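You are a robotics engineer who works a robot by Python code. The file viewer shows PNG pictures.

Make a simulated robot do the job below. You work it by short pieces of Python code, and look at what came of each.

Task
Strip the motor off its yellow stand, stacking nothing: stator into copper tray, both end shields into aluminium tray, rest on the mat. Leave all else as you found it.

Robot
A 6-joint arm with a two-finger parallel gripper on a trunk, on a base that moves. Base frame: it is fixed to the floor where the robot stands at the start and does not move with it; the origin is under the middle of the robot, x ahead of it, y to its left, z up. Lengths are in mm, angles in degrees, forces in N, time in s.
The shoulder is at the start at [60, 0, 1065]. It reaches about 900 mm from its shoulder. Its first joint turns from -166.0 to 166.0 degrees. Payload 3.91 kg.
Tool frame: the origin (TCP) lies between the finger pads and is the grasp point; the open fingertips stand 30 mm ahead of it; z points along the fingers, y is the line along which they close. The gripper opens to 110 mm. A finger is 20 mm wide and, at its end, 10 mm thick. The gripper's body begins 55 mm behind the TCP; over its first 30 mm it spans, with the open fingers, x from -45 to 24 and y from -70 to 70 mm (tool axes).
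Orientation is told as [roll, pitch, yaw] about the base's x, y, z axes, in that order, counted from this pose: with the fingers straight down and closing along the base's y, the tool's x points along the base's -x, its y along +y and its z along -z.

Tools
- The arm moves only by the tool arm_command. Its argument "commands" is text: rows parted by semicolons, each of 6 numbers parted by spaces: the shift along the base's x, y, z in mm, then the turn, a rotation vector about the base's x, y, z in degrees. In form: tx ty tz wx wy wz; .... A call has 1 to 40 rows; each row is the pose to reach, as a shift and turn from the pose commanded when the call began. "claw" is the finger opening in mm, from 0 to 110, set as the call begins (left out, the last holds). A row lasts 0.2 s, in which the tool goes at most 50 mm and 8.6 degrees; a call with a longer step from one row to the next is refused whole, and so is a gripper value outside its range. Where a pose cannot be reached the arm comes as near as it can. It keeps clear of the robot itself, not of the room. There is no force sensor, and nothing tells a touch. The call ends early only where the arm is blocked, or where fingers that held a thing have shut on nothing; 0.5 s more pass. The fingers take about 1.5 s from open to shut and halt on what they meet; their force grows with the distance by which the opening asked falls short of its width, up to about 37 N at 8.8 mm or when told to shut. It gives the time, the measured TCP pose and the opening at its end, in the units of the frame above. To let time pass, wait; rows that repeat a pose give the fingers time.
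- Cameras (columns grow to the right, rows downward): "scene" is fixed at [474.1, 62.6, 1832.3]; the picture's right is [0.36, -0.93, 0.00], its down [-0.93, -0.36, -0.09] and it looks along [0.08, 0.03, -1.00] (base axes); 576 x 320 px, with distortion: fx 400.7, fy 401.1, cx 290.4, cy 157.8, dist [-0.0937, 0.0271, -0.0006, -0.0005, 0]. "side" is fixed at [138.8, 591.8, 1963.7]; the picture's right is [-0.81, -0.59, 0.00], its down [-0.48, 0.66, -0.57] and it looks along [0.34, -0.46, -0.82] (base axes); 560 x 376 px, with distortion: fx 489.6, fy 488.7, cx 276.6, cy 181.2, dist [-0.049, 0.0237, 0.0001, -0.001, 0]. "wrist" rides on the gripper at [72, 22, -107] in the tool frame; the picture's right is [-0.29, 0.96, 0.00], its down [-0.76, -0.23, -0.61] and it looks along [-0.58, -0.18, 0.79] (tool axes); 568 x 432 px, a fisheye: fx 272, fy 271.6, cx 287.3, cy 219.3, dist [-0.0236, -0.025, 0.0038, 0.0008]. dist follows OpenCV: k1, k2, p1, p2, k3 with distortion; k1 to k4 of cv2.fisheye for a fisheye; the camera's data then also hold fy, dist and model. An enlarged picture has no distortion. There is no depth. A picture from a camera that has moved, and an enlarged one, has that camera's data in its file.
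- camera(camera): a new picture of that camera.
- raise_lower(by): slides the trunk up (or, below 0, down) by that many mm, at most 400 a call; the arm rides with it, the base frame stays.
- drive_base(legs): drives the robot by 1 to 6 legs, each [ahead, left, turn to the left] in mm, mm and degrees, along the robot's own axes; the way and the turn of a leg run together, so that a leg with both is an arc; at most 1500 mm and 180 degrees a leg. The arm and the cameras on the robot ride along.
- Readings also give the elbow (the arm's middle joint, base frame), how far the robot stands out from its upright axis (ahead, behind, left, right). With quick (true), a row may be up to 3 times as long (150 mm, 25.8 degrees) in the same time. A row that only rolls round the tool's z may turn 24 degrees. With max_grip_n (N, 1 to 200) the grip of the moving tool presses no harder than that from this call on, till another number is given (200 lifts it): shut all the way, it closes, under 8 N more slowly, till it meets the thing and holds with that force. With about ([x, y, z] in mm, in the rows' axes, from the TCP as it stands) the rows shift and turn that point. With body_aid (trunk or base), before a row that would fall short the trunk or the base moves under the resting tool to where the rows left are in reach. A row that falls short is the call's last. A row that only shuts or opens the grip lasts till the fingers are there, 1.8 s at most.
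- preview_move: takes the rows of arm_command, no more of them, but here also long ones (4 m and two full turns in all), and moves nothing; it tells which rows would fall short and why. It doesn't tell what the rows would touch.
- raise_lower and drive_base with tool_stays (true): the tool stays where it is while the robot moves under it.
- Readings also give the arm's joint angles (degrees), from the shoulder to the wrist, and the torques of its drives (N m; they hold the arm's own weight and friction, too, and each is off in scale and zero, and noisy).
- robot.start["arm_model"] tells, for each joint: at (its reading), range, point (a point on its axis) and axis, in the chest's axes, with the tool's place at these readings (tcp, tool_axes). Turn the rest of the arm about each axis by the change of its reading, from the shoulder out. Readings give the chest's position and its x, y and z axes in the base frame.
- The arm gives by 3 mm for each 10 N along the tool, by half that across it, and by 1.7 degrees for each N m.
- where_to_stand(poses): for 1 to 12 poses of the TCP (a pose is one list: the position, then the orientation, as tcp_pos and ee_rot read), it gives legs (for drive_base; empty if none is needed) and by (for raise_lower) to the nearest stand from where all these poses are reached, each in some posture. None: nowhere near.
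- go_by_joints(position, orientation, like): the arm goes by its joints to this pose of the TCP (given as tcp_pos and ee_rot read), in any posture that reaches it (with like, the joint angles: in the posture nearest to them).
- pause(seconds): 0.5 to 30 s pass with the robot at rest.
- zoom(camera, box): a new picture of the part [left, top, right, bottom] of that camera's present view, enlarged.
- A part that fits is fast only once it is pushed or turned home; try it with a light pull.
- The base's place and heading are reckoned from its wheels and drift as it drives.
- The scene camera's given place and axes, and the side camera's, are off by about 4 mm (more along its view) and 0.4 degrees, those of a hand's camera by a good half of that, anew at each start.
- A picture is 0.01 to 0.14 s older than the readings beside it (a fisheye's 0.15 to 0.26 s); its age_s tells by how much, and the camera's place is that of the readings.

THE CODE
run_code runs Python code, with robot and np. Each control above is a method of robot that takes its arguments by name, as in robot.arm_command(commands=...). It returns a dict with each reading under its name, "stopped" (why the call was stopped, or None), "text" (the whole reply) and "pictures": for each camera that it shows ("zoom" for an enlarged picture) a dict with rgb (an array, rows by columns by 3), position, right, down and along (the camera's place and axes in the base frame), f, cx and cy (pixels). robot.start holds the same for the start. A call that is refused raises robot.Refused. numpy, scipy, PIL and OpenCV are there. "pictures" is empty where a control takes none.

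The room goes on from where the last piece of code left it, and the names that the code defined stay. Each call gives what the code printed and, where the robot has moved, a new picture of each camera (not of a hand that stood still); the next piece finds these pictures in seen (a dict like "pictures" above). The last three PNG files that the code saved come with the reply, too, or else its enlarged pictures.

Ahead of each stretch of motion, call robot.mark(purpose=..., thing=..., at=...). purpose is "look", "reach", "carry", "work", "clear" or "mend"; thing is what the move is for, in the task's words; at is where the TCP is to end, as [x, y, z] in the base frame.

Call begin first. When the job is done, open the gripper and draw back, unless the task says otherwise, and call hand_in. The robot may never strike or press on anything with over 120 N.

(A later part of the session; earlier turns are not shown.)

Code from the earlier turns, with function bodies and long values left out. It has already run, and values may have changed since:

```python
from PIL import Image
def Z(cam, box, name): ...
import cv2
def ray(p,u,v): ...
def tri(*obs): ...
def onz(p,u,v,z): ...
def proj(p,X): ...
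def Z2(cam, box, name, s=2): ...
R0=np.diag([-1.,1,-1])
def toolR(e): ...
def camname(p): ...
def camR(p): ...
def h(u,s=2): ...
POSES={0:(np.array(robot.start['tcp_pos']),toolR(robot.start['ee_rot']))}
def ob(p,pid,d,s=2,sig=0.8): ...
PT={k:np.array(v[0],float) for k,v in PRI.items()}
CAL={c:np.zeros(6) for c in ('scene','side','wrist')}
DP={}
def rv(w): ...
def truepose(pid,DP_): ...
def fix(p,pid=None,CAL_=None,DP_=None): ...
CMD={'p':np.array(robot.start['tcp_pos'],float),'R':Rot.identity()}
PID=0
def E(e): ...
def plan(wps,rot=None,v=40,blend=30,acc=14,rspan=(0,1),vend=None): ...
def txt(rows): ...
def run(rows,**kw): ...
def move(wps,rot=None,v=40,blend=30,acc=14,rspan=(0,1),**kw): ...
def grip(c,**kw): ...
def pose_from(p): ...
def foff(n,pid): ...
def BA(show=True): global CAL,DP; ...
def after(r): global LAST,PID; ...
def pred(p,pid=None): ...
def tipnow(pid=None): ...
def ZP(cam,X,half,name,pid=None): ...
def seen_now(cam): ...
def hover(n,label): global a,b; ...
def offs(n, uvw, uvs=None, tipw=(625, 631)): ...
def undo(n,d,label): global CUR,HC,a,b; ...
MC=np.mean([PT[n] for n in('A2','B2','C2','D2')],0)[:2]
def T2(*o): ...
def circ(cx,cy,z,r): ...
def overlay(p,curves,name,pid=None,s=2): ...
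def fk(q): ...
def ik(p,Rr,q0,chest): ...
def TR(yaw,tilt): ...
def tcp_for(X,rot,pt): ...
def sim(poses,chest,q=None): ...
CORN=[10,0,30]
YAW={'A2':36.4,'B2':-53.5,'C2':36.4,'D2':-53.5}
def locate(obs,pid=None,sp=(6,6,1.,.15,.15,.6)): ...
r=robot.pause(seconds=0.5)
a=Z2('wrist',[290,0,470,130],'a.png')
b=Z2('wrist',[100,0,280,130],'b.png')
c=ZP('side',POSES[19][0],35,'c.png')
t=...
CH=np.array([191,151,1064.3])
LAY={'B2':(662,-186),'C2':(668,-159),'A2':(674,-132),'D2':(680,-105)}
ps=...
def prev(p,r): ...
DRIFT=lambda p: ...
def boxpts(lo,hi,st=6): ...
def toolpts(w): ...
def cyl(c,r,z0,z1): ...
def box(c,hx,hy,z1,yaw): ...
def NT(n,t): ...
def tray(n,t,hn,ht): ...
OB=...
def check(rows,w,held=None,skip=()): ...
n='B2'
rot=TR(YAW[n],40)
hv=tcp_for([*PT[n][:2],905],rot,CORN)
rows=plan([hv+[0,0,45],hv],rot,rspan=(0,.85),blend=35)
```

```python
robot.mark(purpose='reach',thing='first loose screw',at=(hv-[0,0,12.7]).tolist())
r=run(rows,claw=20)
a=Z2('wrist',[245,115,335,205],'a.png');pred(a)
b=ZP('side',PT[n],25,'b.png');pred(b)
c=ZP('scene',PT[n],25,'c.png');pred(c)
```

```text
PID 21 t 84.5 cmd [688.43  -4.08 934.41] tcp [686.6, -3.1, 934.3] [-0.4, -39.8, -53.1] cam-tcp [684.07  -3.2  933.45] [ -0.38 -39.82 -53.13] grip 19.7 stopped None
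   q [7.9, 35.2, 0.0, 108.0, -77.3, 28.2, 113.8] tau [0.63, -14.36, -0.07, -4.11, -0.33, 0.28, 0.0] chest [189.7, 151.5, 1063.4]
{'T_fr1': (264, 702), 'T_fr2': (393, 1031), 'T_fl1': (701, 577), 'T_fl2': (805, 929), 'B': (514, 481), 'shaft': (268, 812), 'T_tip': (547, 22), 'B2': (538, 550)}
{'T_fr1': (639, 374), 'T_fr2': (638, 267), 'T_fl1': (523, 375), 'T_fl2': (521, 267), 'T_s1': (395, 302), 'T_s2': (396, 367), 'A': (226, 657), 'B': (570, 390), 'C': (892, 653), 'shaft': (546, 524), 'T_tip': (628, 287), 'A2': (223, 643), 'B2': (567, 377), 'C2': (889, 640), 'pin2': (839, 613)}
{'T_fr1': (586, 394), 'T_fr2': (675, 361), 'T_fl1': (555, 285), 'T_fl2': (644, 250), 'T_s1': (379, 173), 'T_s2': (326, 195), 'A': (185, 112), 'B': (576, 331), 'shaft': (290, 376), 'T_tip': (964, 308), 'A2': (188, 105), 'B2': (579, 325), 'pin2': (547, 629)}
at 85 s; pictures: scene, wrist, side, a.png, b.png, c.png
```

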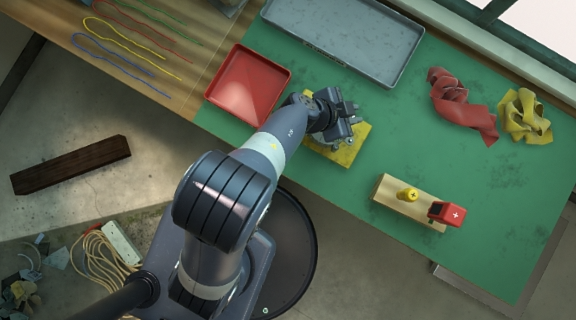

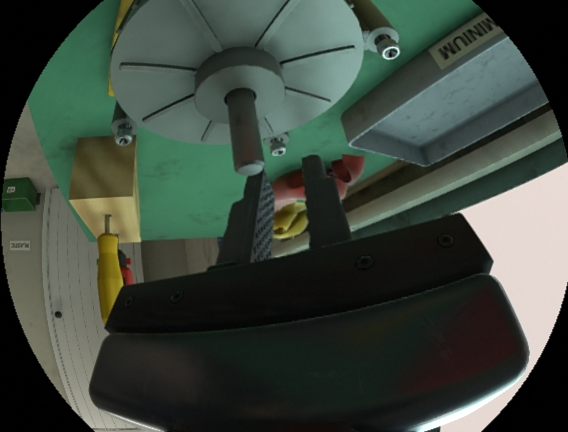

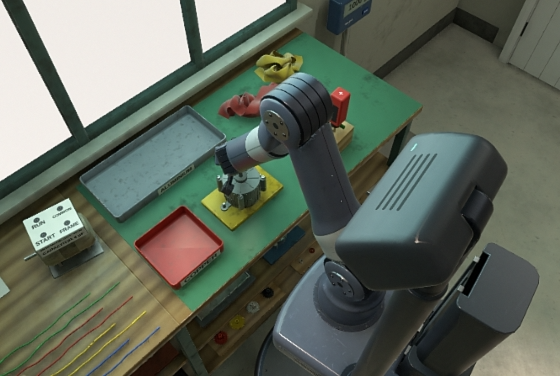

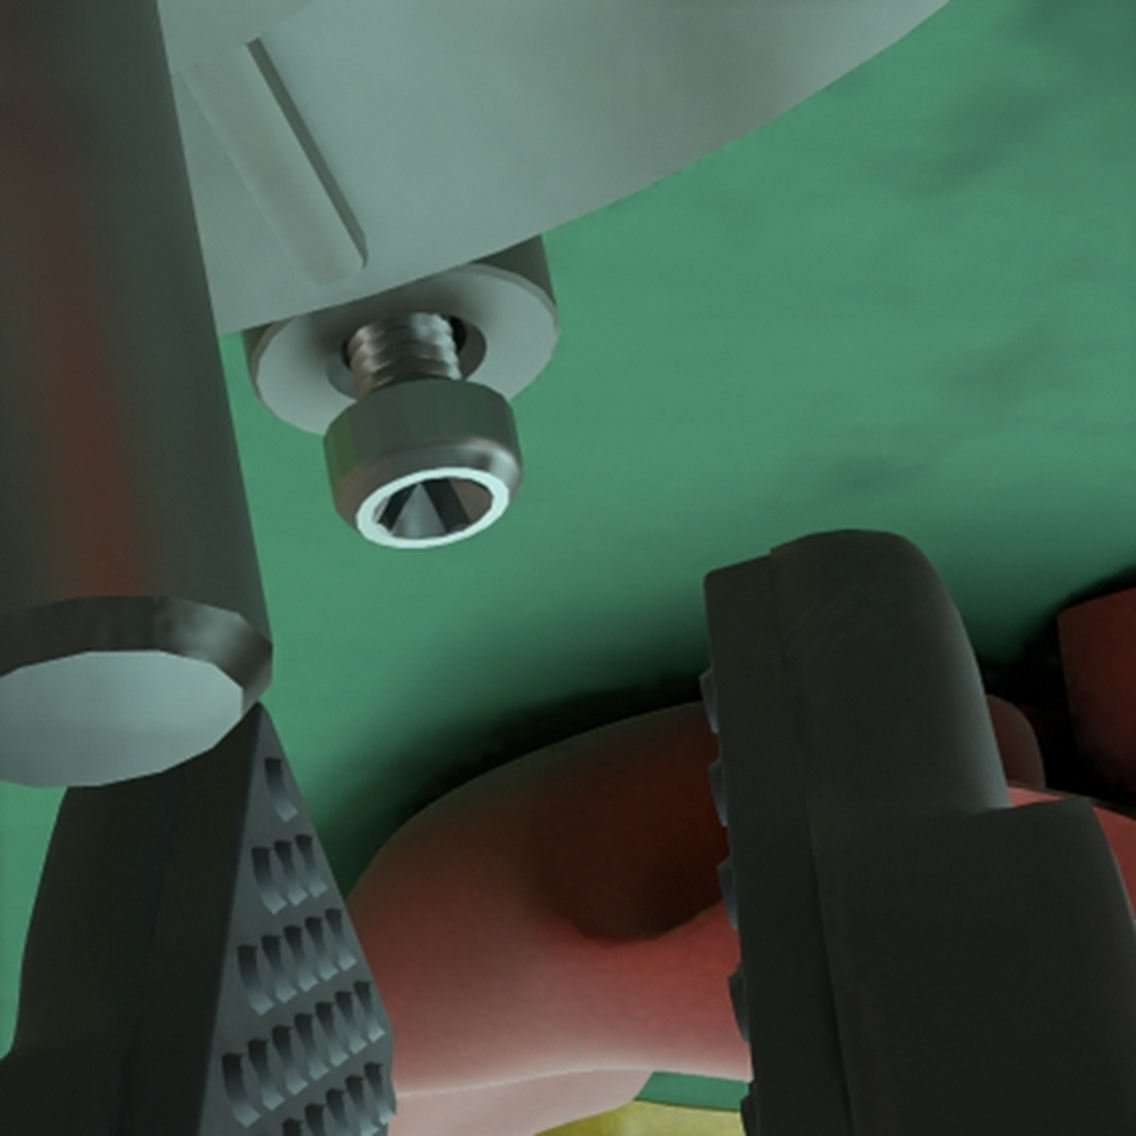

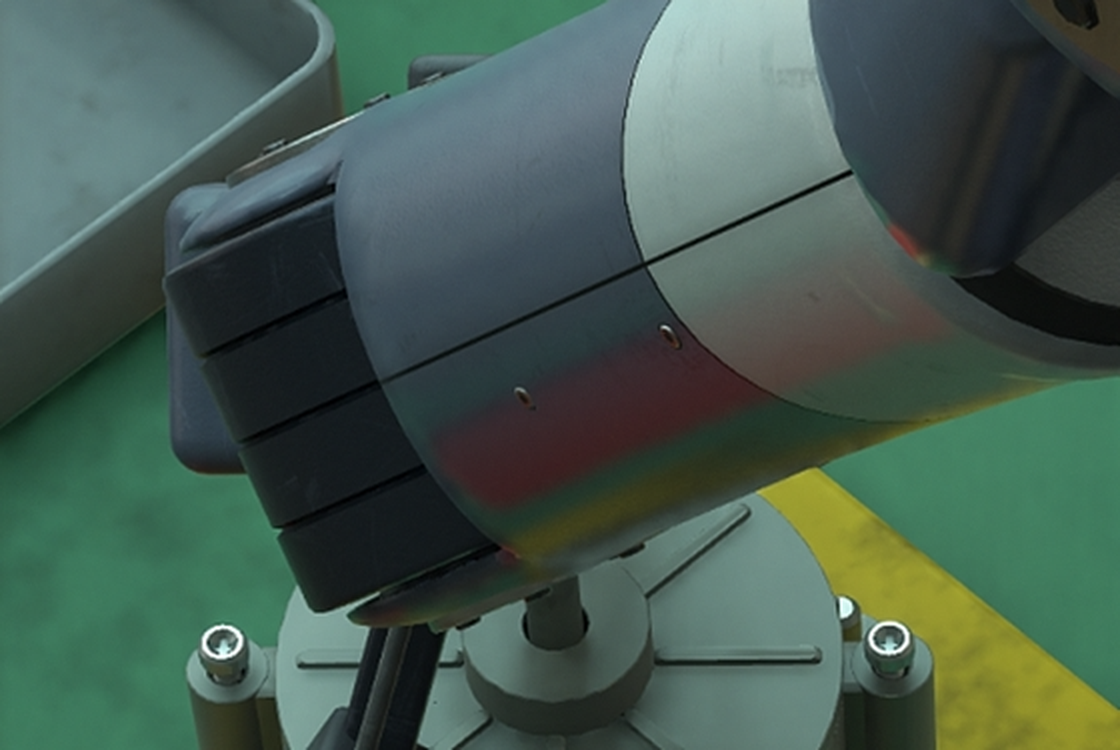

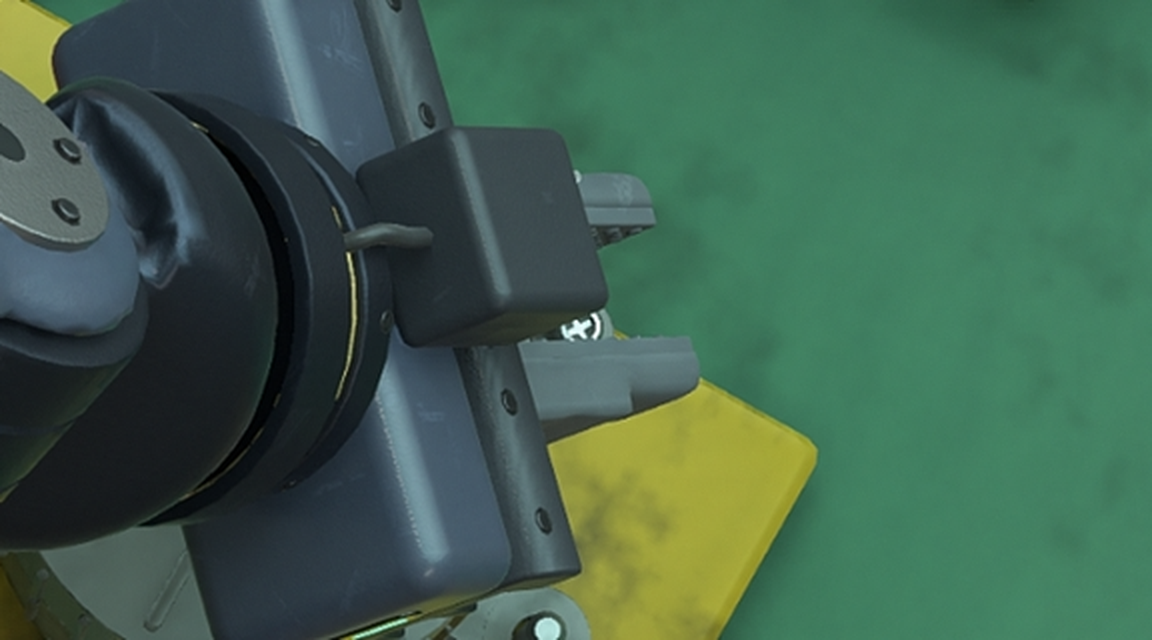

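```python
from scipy import ndimage as ndi
def findring(n,half=22):
    W=robot.camera(camera='wrist')['pictures']['wrist'];D={PID:DP.get(PID,DRIFT(None))}
    u=proj(fix(W,PID,CAL,D),PT[n]);u=np.clip(u,half,[568-half,432-half])
    p=robot.zoom(camera='wrist',box=[int(u[0]-half),int(u[1]-half),int(u[0]+half),int(u[1]+half)])['pictures']['zoom']
    q=fix(p,PID,CAL,D);g=ndi.gaussian_filter(p['rgb'].astype(float).mean(2),1)
    u0=proj(q,PT[n]);r1=proj(q,circ(*PT[n],2.95));r0=proj(q,circ(*PT[n],2.1));r2=proj(q,circ(*PT[n],3.8))
    def sc_(S):
        f=lambda r:ndi.map_coordinates(g,[(r[None,:,1]+S[:,1:2]),(r[None,:,0]+S[:,0:1])],order=1,mode='nearest')
        v=f(r1);return np.clip(v-f(r0),-30,60).mean(1)+np.clip(v-f(r2),-30,60).mean(1)
    S=np.stack(np.meshgrid(np.arange(-150,151,2.),np.arange(-150,151,2.)),-1).reshape(-1,2);s=S[sc_(S).argmax()]
    S=s+np.stack(np.meshgrid(np.arange(-6,6.1,.5),np.arange(-6,6.1,.5)),-1).reshape(-1,2);v=sc_(S);s=S[v>.93*v.max()].mean(0)
    im=p['rgb'].copy();cv2.polylines(im,[np.round((r1+s)*16).astype(np.int32)],True,(255,0,0),1,cv2.LINE_AA,4)
    return (p,{n:tuple((u0+s)*2+.5)}),im
def autoloc(names,extra=[]):
    o=[findring(n) for n in names];Image.fromarray(np.hstack([x[1] for x in o])).save('a.png')
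    return locate([x[0] for x in o]+extra,sp=(3,3,1,.2,.2,.3))
t,R=autoloc(['A2','B2','C2'],[(a,dict(shaft=(105,718))),(c,dict(T_fr2=(693,337),T_fl2=(655,226)))])
print('corner - head',t+R@CORN-PT['B2'],'head in tool',R.T@(PT['B2']-t))
print('pad corners',[R.T@(ray(fix(a,PID),h(u),h(v))[0]+ray(fix(a,PID),h(u),h(v))[1]*np.linalg.norm(t+R@X-fix(a,PID)['position'])-t) for (u,v),X in [((261,702),[10,-10,30]),((704,575),[10,10,30])]])
```

```text
d [ 4.46 -0.36  2.03  0.37 -0.11  0.04] rms 1.3641048829197993 true [688.52  -3.56 935.48] [  0.02 -39.6  -53.35] true-cmd [0.1  0.52 1.07] [0.33 0.23 0.16]
corner - head [0.01 0.71 7.06] head in tool [14.07 -0.43 35.8 ]
pad corners [array([  9.84, -10.64,  29.78]), array([ 9.84, 10.84, 29.99])]
at 85 s; pictures: a.png
```

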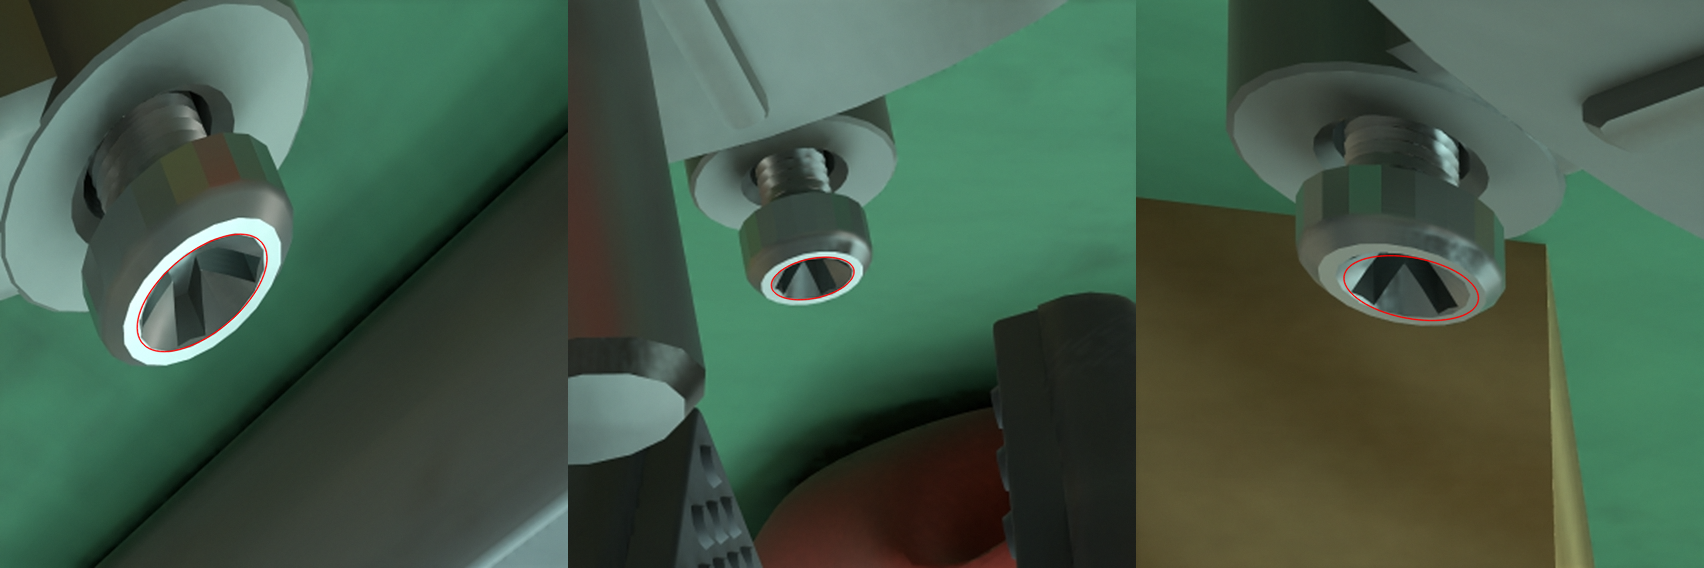

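```python
import inspect
def findring(n,half=22):
    W=robot.camera(camera='wrist')['pictures']['wrist'];D={PID:DP.get(PID,DRIFT(None))}
    u=proj(fix(W,PID,CAL,D),PT[n]);u=np.clip(u,half,[568-half,432-half])
    p=robot.zoom(camera='wrist',box=[int(u[0]-half),int(u[1]-half),int(u[0]+half),int(u[1]+half)])['pictures']['zoom']
    q=fix(p,PID,CAL,D);g=ndi.gaussian_filter(p['rgb'].astype(float).mean(2),1)
    u0=proj(q,PT[n]);r1=proj(q,circ(*PT[n],3.27));r0=proj(q,circ(*PT[n],2.5));r2=proj(q,circ(*PT[n],4.05))
    def sc_(S):
        f=lambda r:ndi.map_coordinates(g,[(r[None,:,1]+S[:,1:2]),(r[None,:,0]+S[:,0:1])],order=1,mode='nearest')
        v=f(r1);return np.clip(v-f(r0),-30,60).mean(1)+np.clip(v-f(r2),-30,60).mean(1)
    S=np.stack(np.meshgrid(np.arange(-150,151,2.),np.arange(-150,151,2.)),-1).reshape(-1,2);s=S[sc_(S).argmax()]
    S=s+np.stack(np.meshgrid(np.arange(-8,8.1,.5),np.arange(-8,8.1,.5)),-1).reshape(-1,2);v=sc_(S);s=S[v>.93*v.max()].mean(0)
    im=p['rgb'].copy();cv2.polylines(im,[np.round((r1+s)*16).astype(np.int32)],True,(255,0,0),1,cv2.LINE_AA,4)
    return (p,{n:tuple((u0+s)*2+.5)}),im
def take(n):
    t,R=truepose(PID,DP);d=PT[n]+[0,0,-6.4]-(t+R@[9.85,0.1,29.9])
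    print('go',d)
    move([CMD['p']+[d[0],d[1],-4],CMD['p']+d],v=7,acc=5,blend=2)
    grip(0,max_grip_n=15)
take('B2')
a=Z2('wrist',[245,115,335,205],'a.png')
```

```text
go [ -0.12  -0.73 -13.64]
PID 22 t 85.5 cmd [688.31  -4.81 920.77] tcp [685.2, -3.2, 920.0] [-0.4, -39.8, -53.1] cam-tcp [684.87  -3.51 919.17] [ -0.38 -39.69 -53.1 ] grip 19.7 stopped None
   q [8.0, 37.4, 0.0, 108.1, -81.6, 27.7, 118.5] tau [0.53, -14.42, -0.15, -3.73, -0.39, 0.34, 0.04] chest [189.7, 151.5, 1063.3]
PID 23 t 86.7 cmd [688.31  -4.81 920.77] tcp [684.8, -4.0, 920.8] [-0.3, -39.8, -53.1] cam-tcp [684.47  -3.48 919.73] [ -0.43 -39.72 -53.01] grip 14.4 stopped None
   q [8.0, 37.3, 0.0, 108.2, -81.5, 27.7, 118.4] tau [0.41, -13.71, -0.04, -3.32, -0.24, 0.43, 0.01] chest [189.6, 151.6, 1063.4]
at 87 s; pictures: scene, wrist, side, a.png
```

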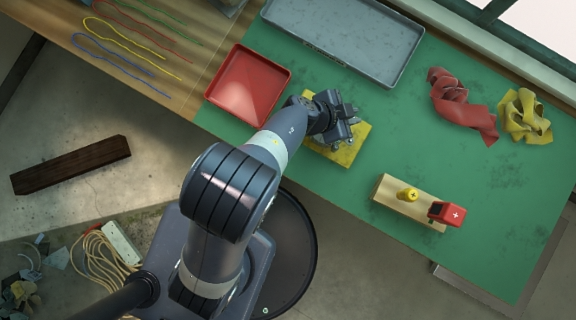

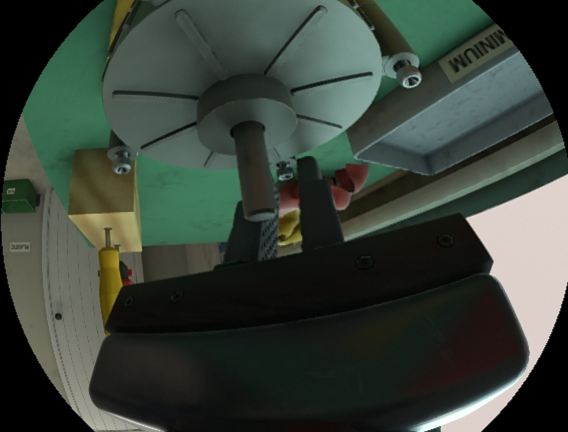

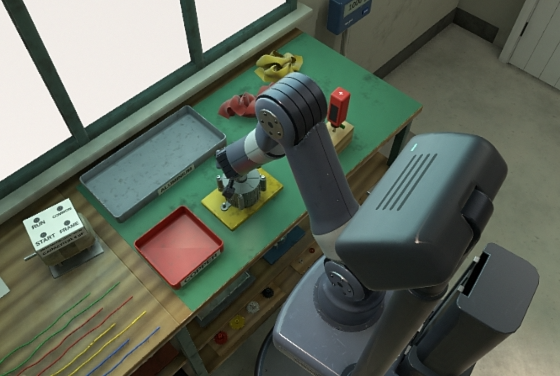

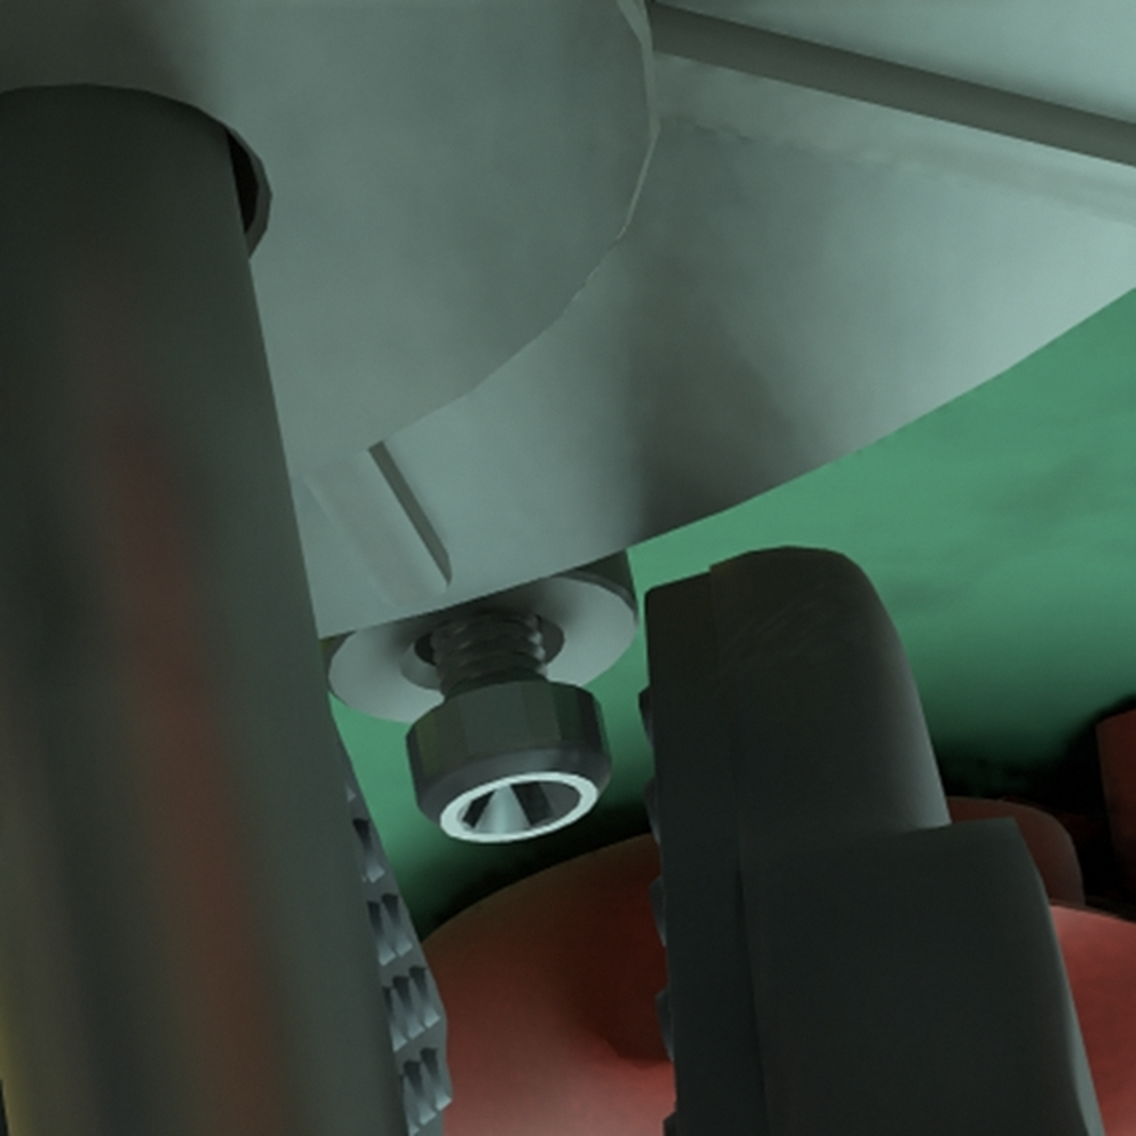

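```python
c=ZP('scene',PT[n],25,'c.png')
t,R=autoloc(['A2','B2','C2']);pred(c)
print('corner - head',t+R@CORN-PT['B2'],'head in tool',R.T@(PT['B2']-t))
overlay(a,[circ(*PT[n][:2],891,7),circ(*PT[n],3.3),circ(*PT[n][:2],895,4.5)],'b.png',PID)
```

```text
d [ 3.29 -1.03 -0.04  0.1  -0.03 -0.13] rms 1.1006483277916257 true [687.76  -4.51 919.69] [ -0.32 -39.65 -53.21] true-cmd [-0.55  0.3  -1.08] [0.13 0.4  0.08]
{'T_fr1': (583, 378), 'T_fr2': (672, 345), 'T_fl1': (560, 298), 'T_fl2': (649, 263), 'T_s1': (389, 187), 'T_s2': (337, 209), 'A': (185, 112), 'B': (576, 331), 'shaft': (290, 376), 'T_tip': (959, 307), 'A2': (188, 105), 'B2': (579, 325), 'pin2': (547, 629)}
corner - head [-0.86 -0.35 -8.72] head in tool [ 4.26  0.86 23.43]
at 87 s; pictures: c.png, a.png, b.png
```

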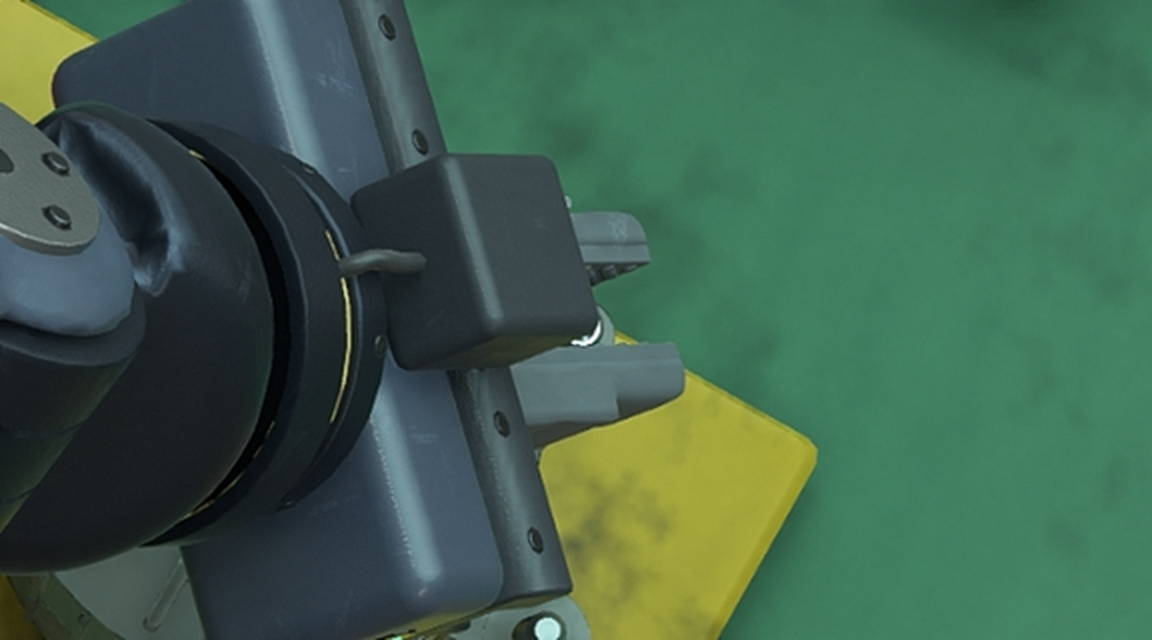

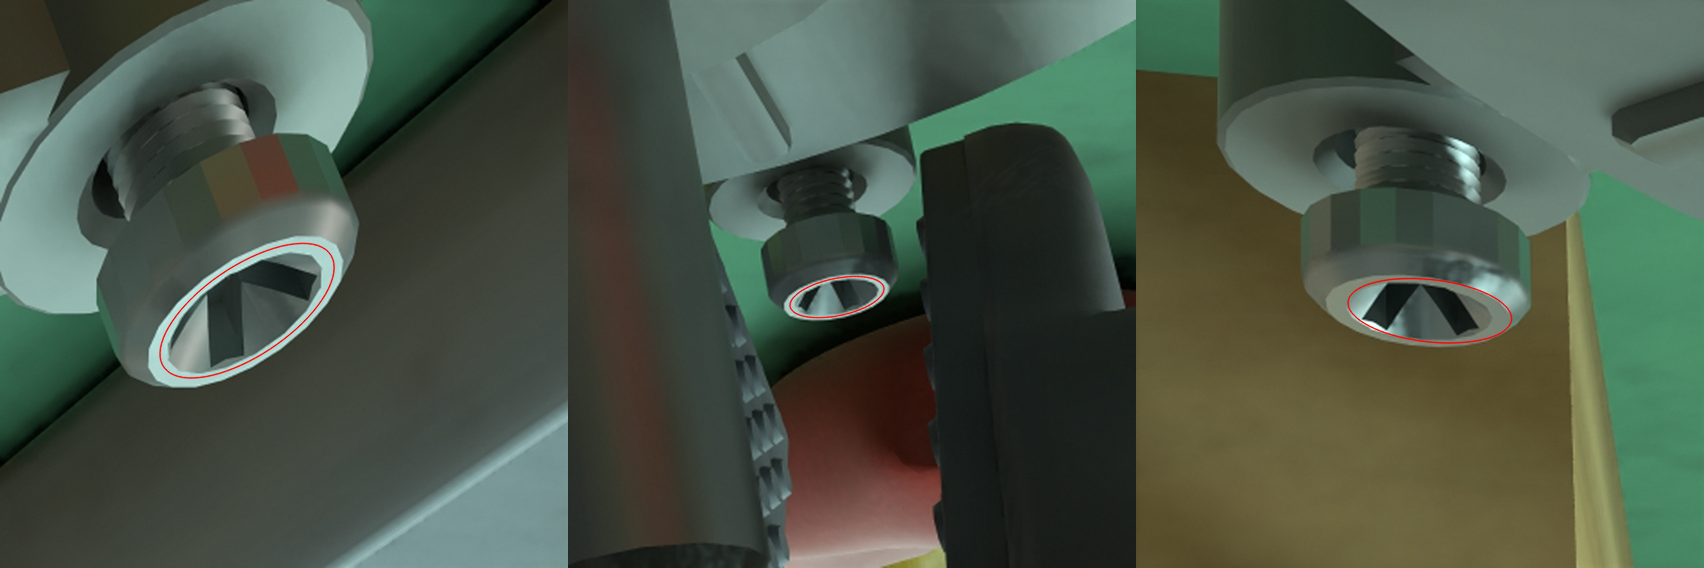

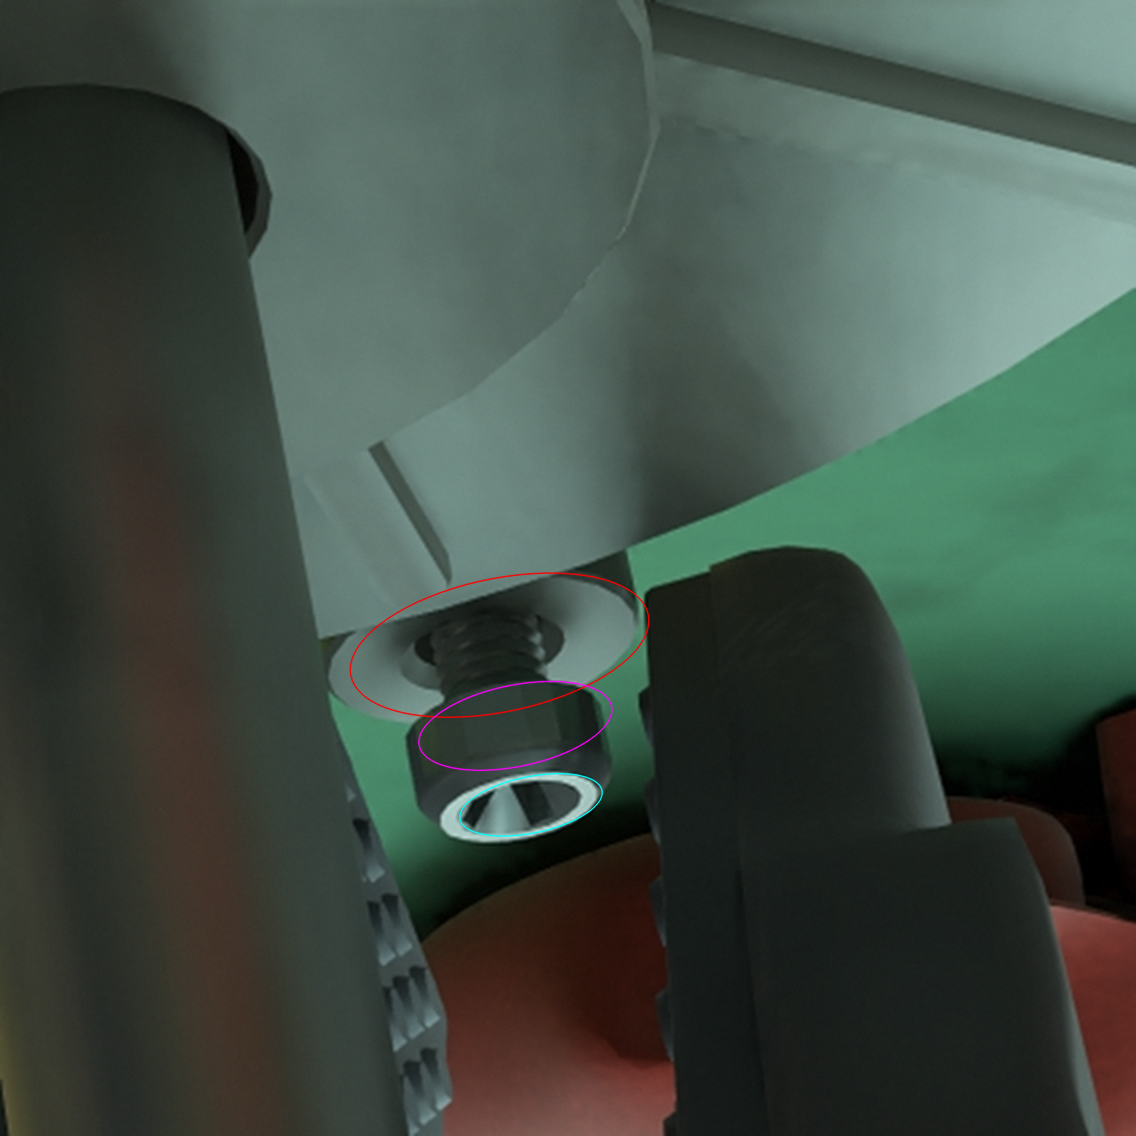

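```python
robot.mark(purpose='mend',thing='first loose screw',at=(CMD['p']+[0.3,0,2.4]).tolist())
r=run([np.zeros(6),np.zeros(6),np.r_[.3,0,2.4,0,0,0]],claw=18.5)
r=grip(0,max_grip_n=15)
a=Z2('wrist',[245,115,335,205],'a.png')
```

```text
PID 24 t 87.9 cmd [688.61  -4.81 923.17] tcp [685.0, -3.2, 921.6] [-0.4, -39.8, -53.1] cam-tcp [685.25  -5.43 920.81] [ -0.51 -39.83 -52.93] grip 18.3 stopped None
   q [8.0, 37.0, 0.0, 108.2, -81.0, 27.8, 117.8] tau [0.44, -14.58, -0.07, -3.94, -0.26, 0.43, -0.03] chest [189.6, 151.5, 1063.4]
PID 25 t 88.8 cmd [688.61  -4.81 923.17] tcp [686.0, -3.4, 922.5] [-0.2, -39.9, -53.2] cam-tcp [685.13  -2.4  922.92] [ -0.26 -39.87 -53.  ] grip 7.8 stopped None
   q [8.0, 37.0, 0.0, 108.2, -81.3, 27.7, 118.2] tau [-0.14, -13.33, -0.03, -3.97, -0.21, 0.31, 0.02] chest [189.5, 151.5, 1063.4]
at 89 s; pictures: scene, wrist, side, a.png
```

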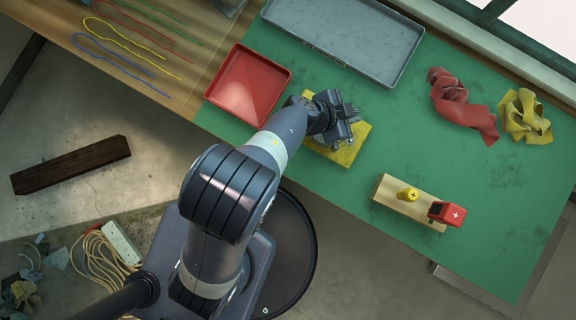

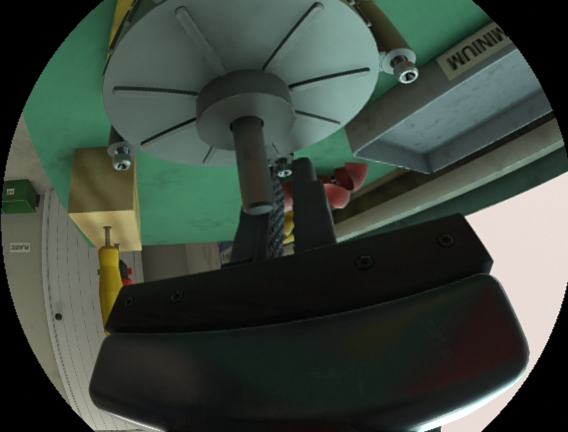

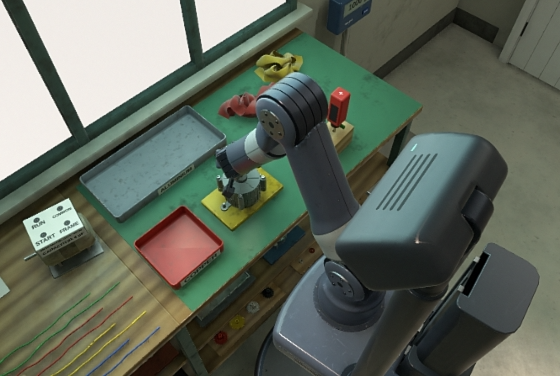

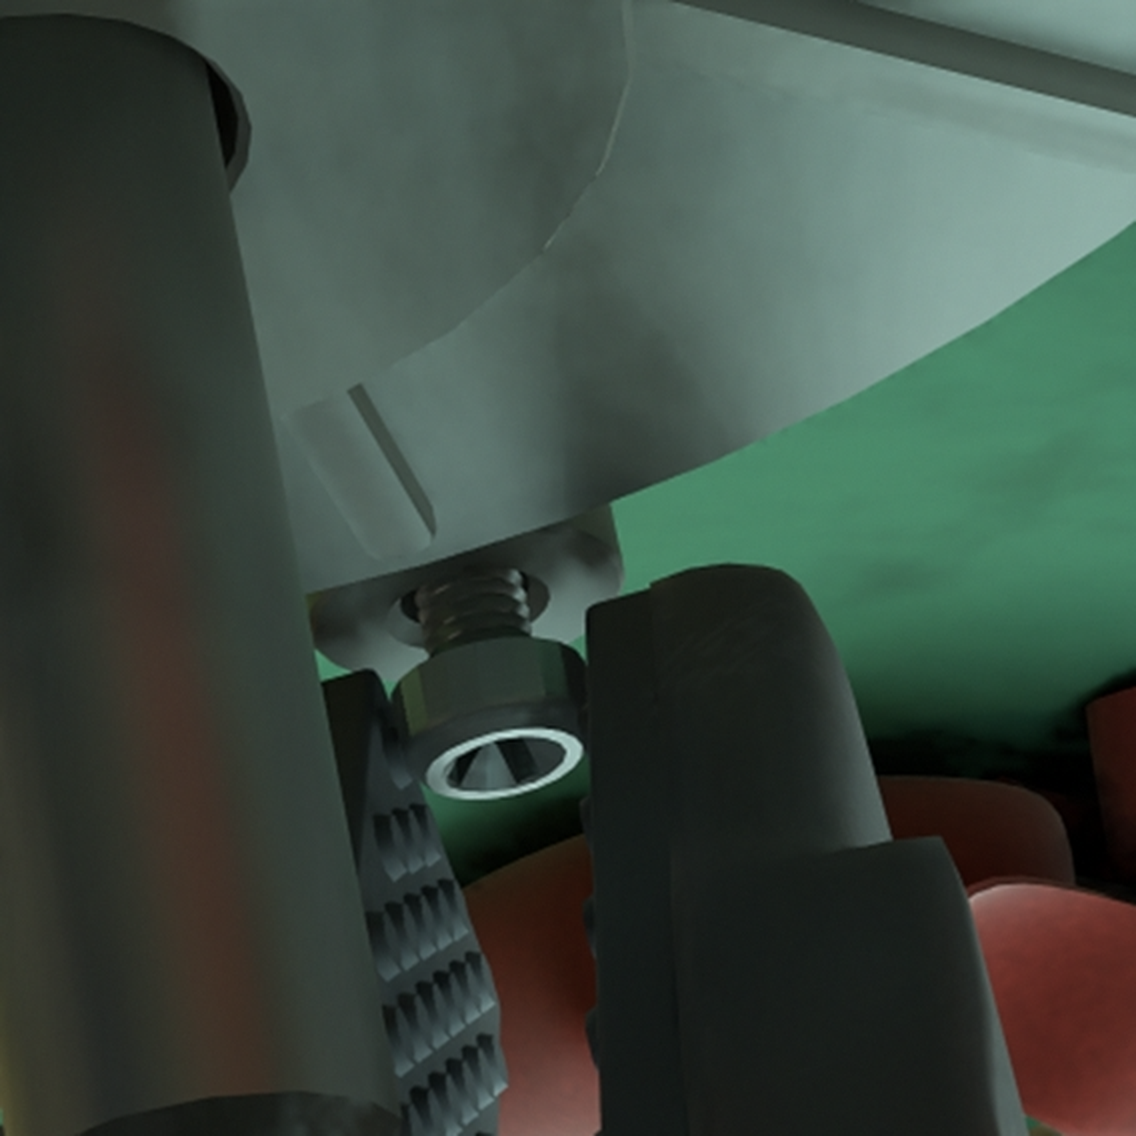

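```python
GB=CMD['p'].copy()
robot.mark(purpose='carry',thing='first screw to the mat',at=tcp_for([*LAY[n],816],TR(0,-33),CORN).tolist())
r=move(CMD['p']+[0,0,52],v=12,acc=5)
a=Z2('wrist',[220,70,350,200],'a.png');b=ZP('side',PT[n]+[0,0,20],25,'b.png')
```

```text
PID 26 t 90.5 cmd [688.61  -4.81 975.17] tcp [686.4, -3.7, 975.4] [-0.1, -39.9, -53.2] cam-tcp [686.3   -4.13 974.52] [ -0.11 -39.85 -53.09] grip 7.8 stopped None
   q [8.2, 29.4, 0.0, 107.0, -66.0, 30.0, 100.7] tau [0.25, -12.95, -0.05, -5.13, -0.39, 0.27, 0.01] chest [189.5, 151.5, 1063.4]
at 91 s; pictures: scene, wrist, side, a.png, b.png
```

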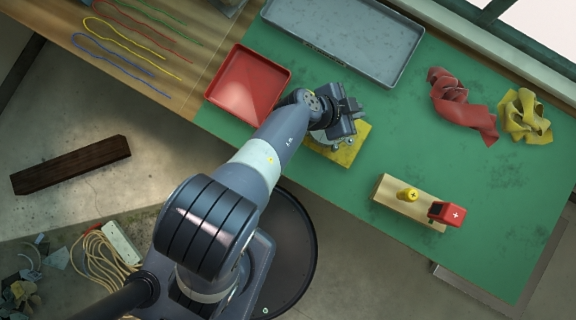

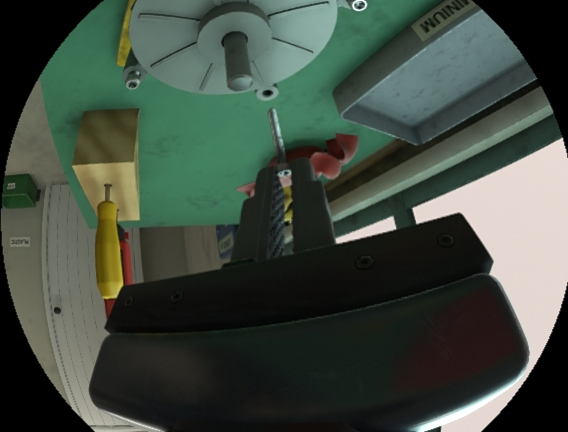

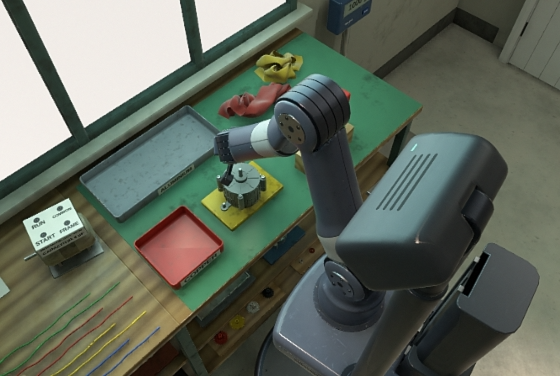

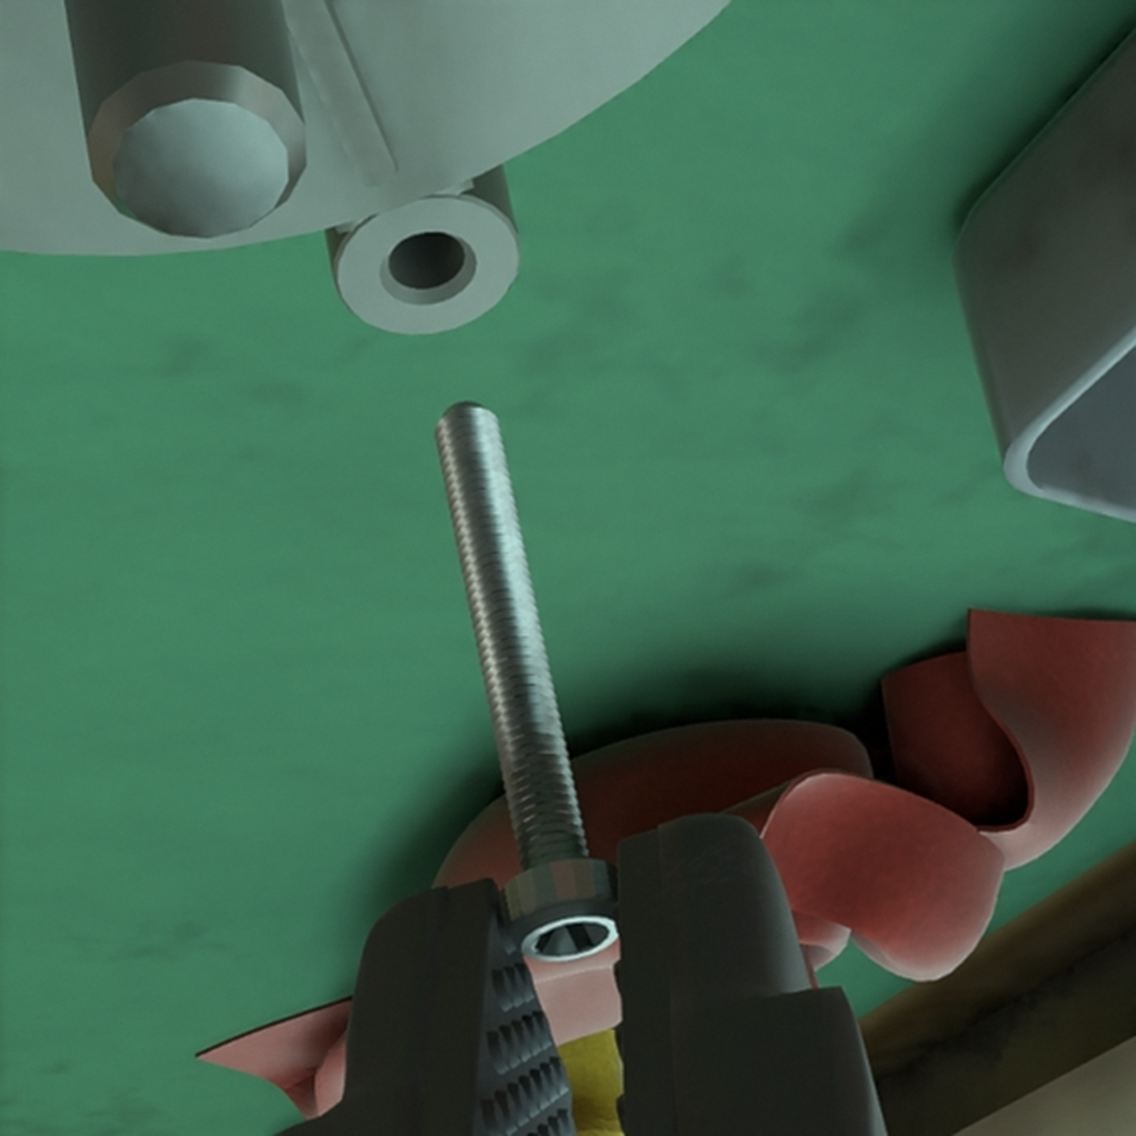

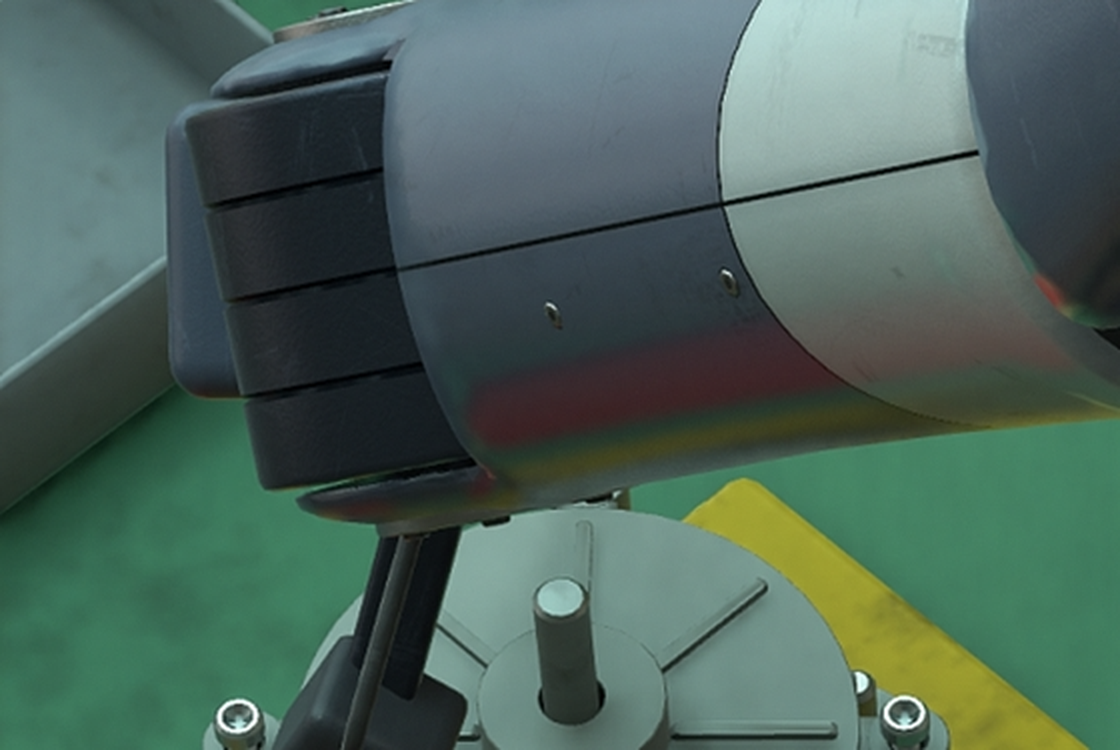

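```python
def toolcam(p):
    t,R=pose_from(p);q=fix(p);q=dict(q);q.update(position=R.T@(q['position']-t),right=R.T@q['right'],down=R.T@q['down'],along=R.T@q['along']);return q
SD_=np.array([np.sin(np.radians(40)),0,np.cos(np.radians(40))])
for L in (-6.4,36,38,40): print(L,proj(toolcam(a),np.array([9.85,0,29.9])+L*SD_)*2)
HELD=np.array([9.85,0,29.9])+np.linspace(-6,39,20)[:,None]*SD_
def layrows(n,pre=[]):
    rot=TR(0,-36);tg=tcp_for([*LAY[n],803+2.5+20*np.sin(np.radians(36))],rot,CORN)
    return plan(pre+[tg+[0,20,100],tg],rot,blend=40,acc=10,rspan=(0.0,.9))
rows=layrows(n);check(rows,8,HELD)
```

```text
-6.4 [568.47 939.01]
36 [467.05 437.5 ]
38 [462.59 415.43]
40 [458.15 393.49]
16 rows; near: {('held', 'motor'): (15.7, 17), ('held', 'earB2'): (13.1, 2), ('fingers', 'mat'): (2.5, 16), ('held', 'mat'): (4.8, 16)}
at 91 s; pictures: none, as the robot has not moved
```

```python
r=run(rows)
a=Z2('wrist',[220,70,350,200],'a.png');b=ZP('side',[*LAY[n],810],25,'b.png')
```

```text
PID 27 t 94.9 cmd [ 687.73 -186.    835.64] tcp [684.4, -184.5, 835.8] [0.1, 36.2, 0.0] cam-tcp [ 684.12 -185.16  835.31] [ 0.07 36.22 -0.07] grip 7.8 stopped None
   q [31.3, 79.6, 0.0, 33.3, -17.9, 98.8, -28.6] tau [0.11, -23.72, -0.11, -6.23, -0.31, 0.8, 0.04] chest [190.1, 150.8, 1063.3]
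at 95 s; pictures: scene, wrist, side, a.png, b.png
```

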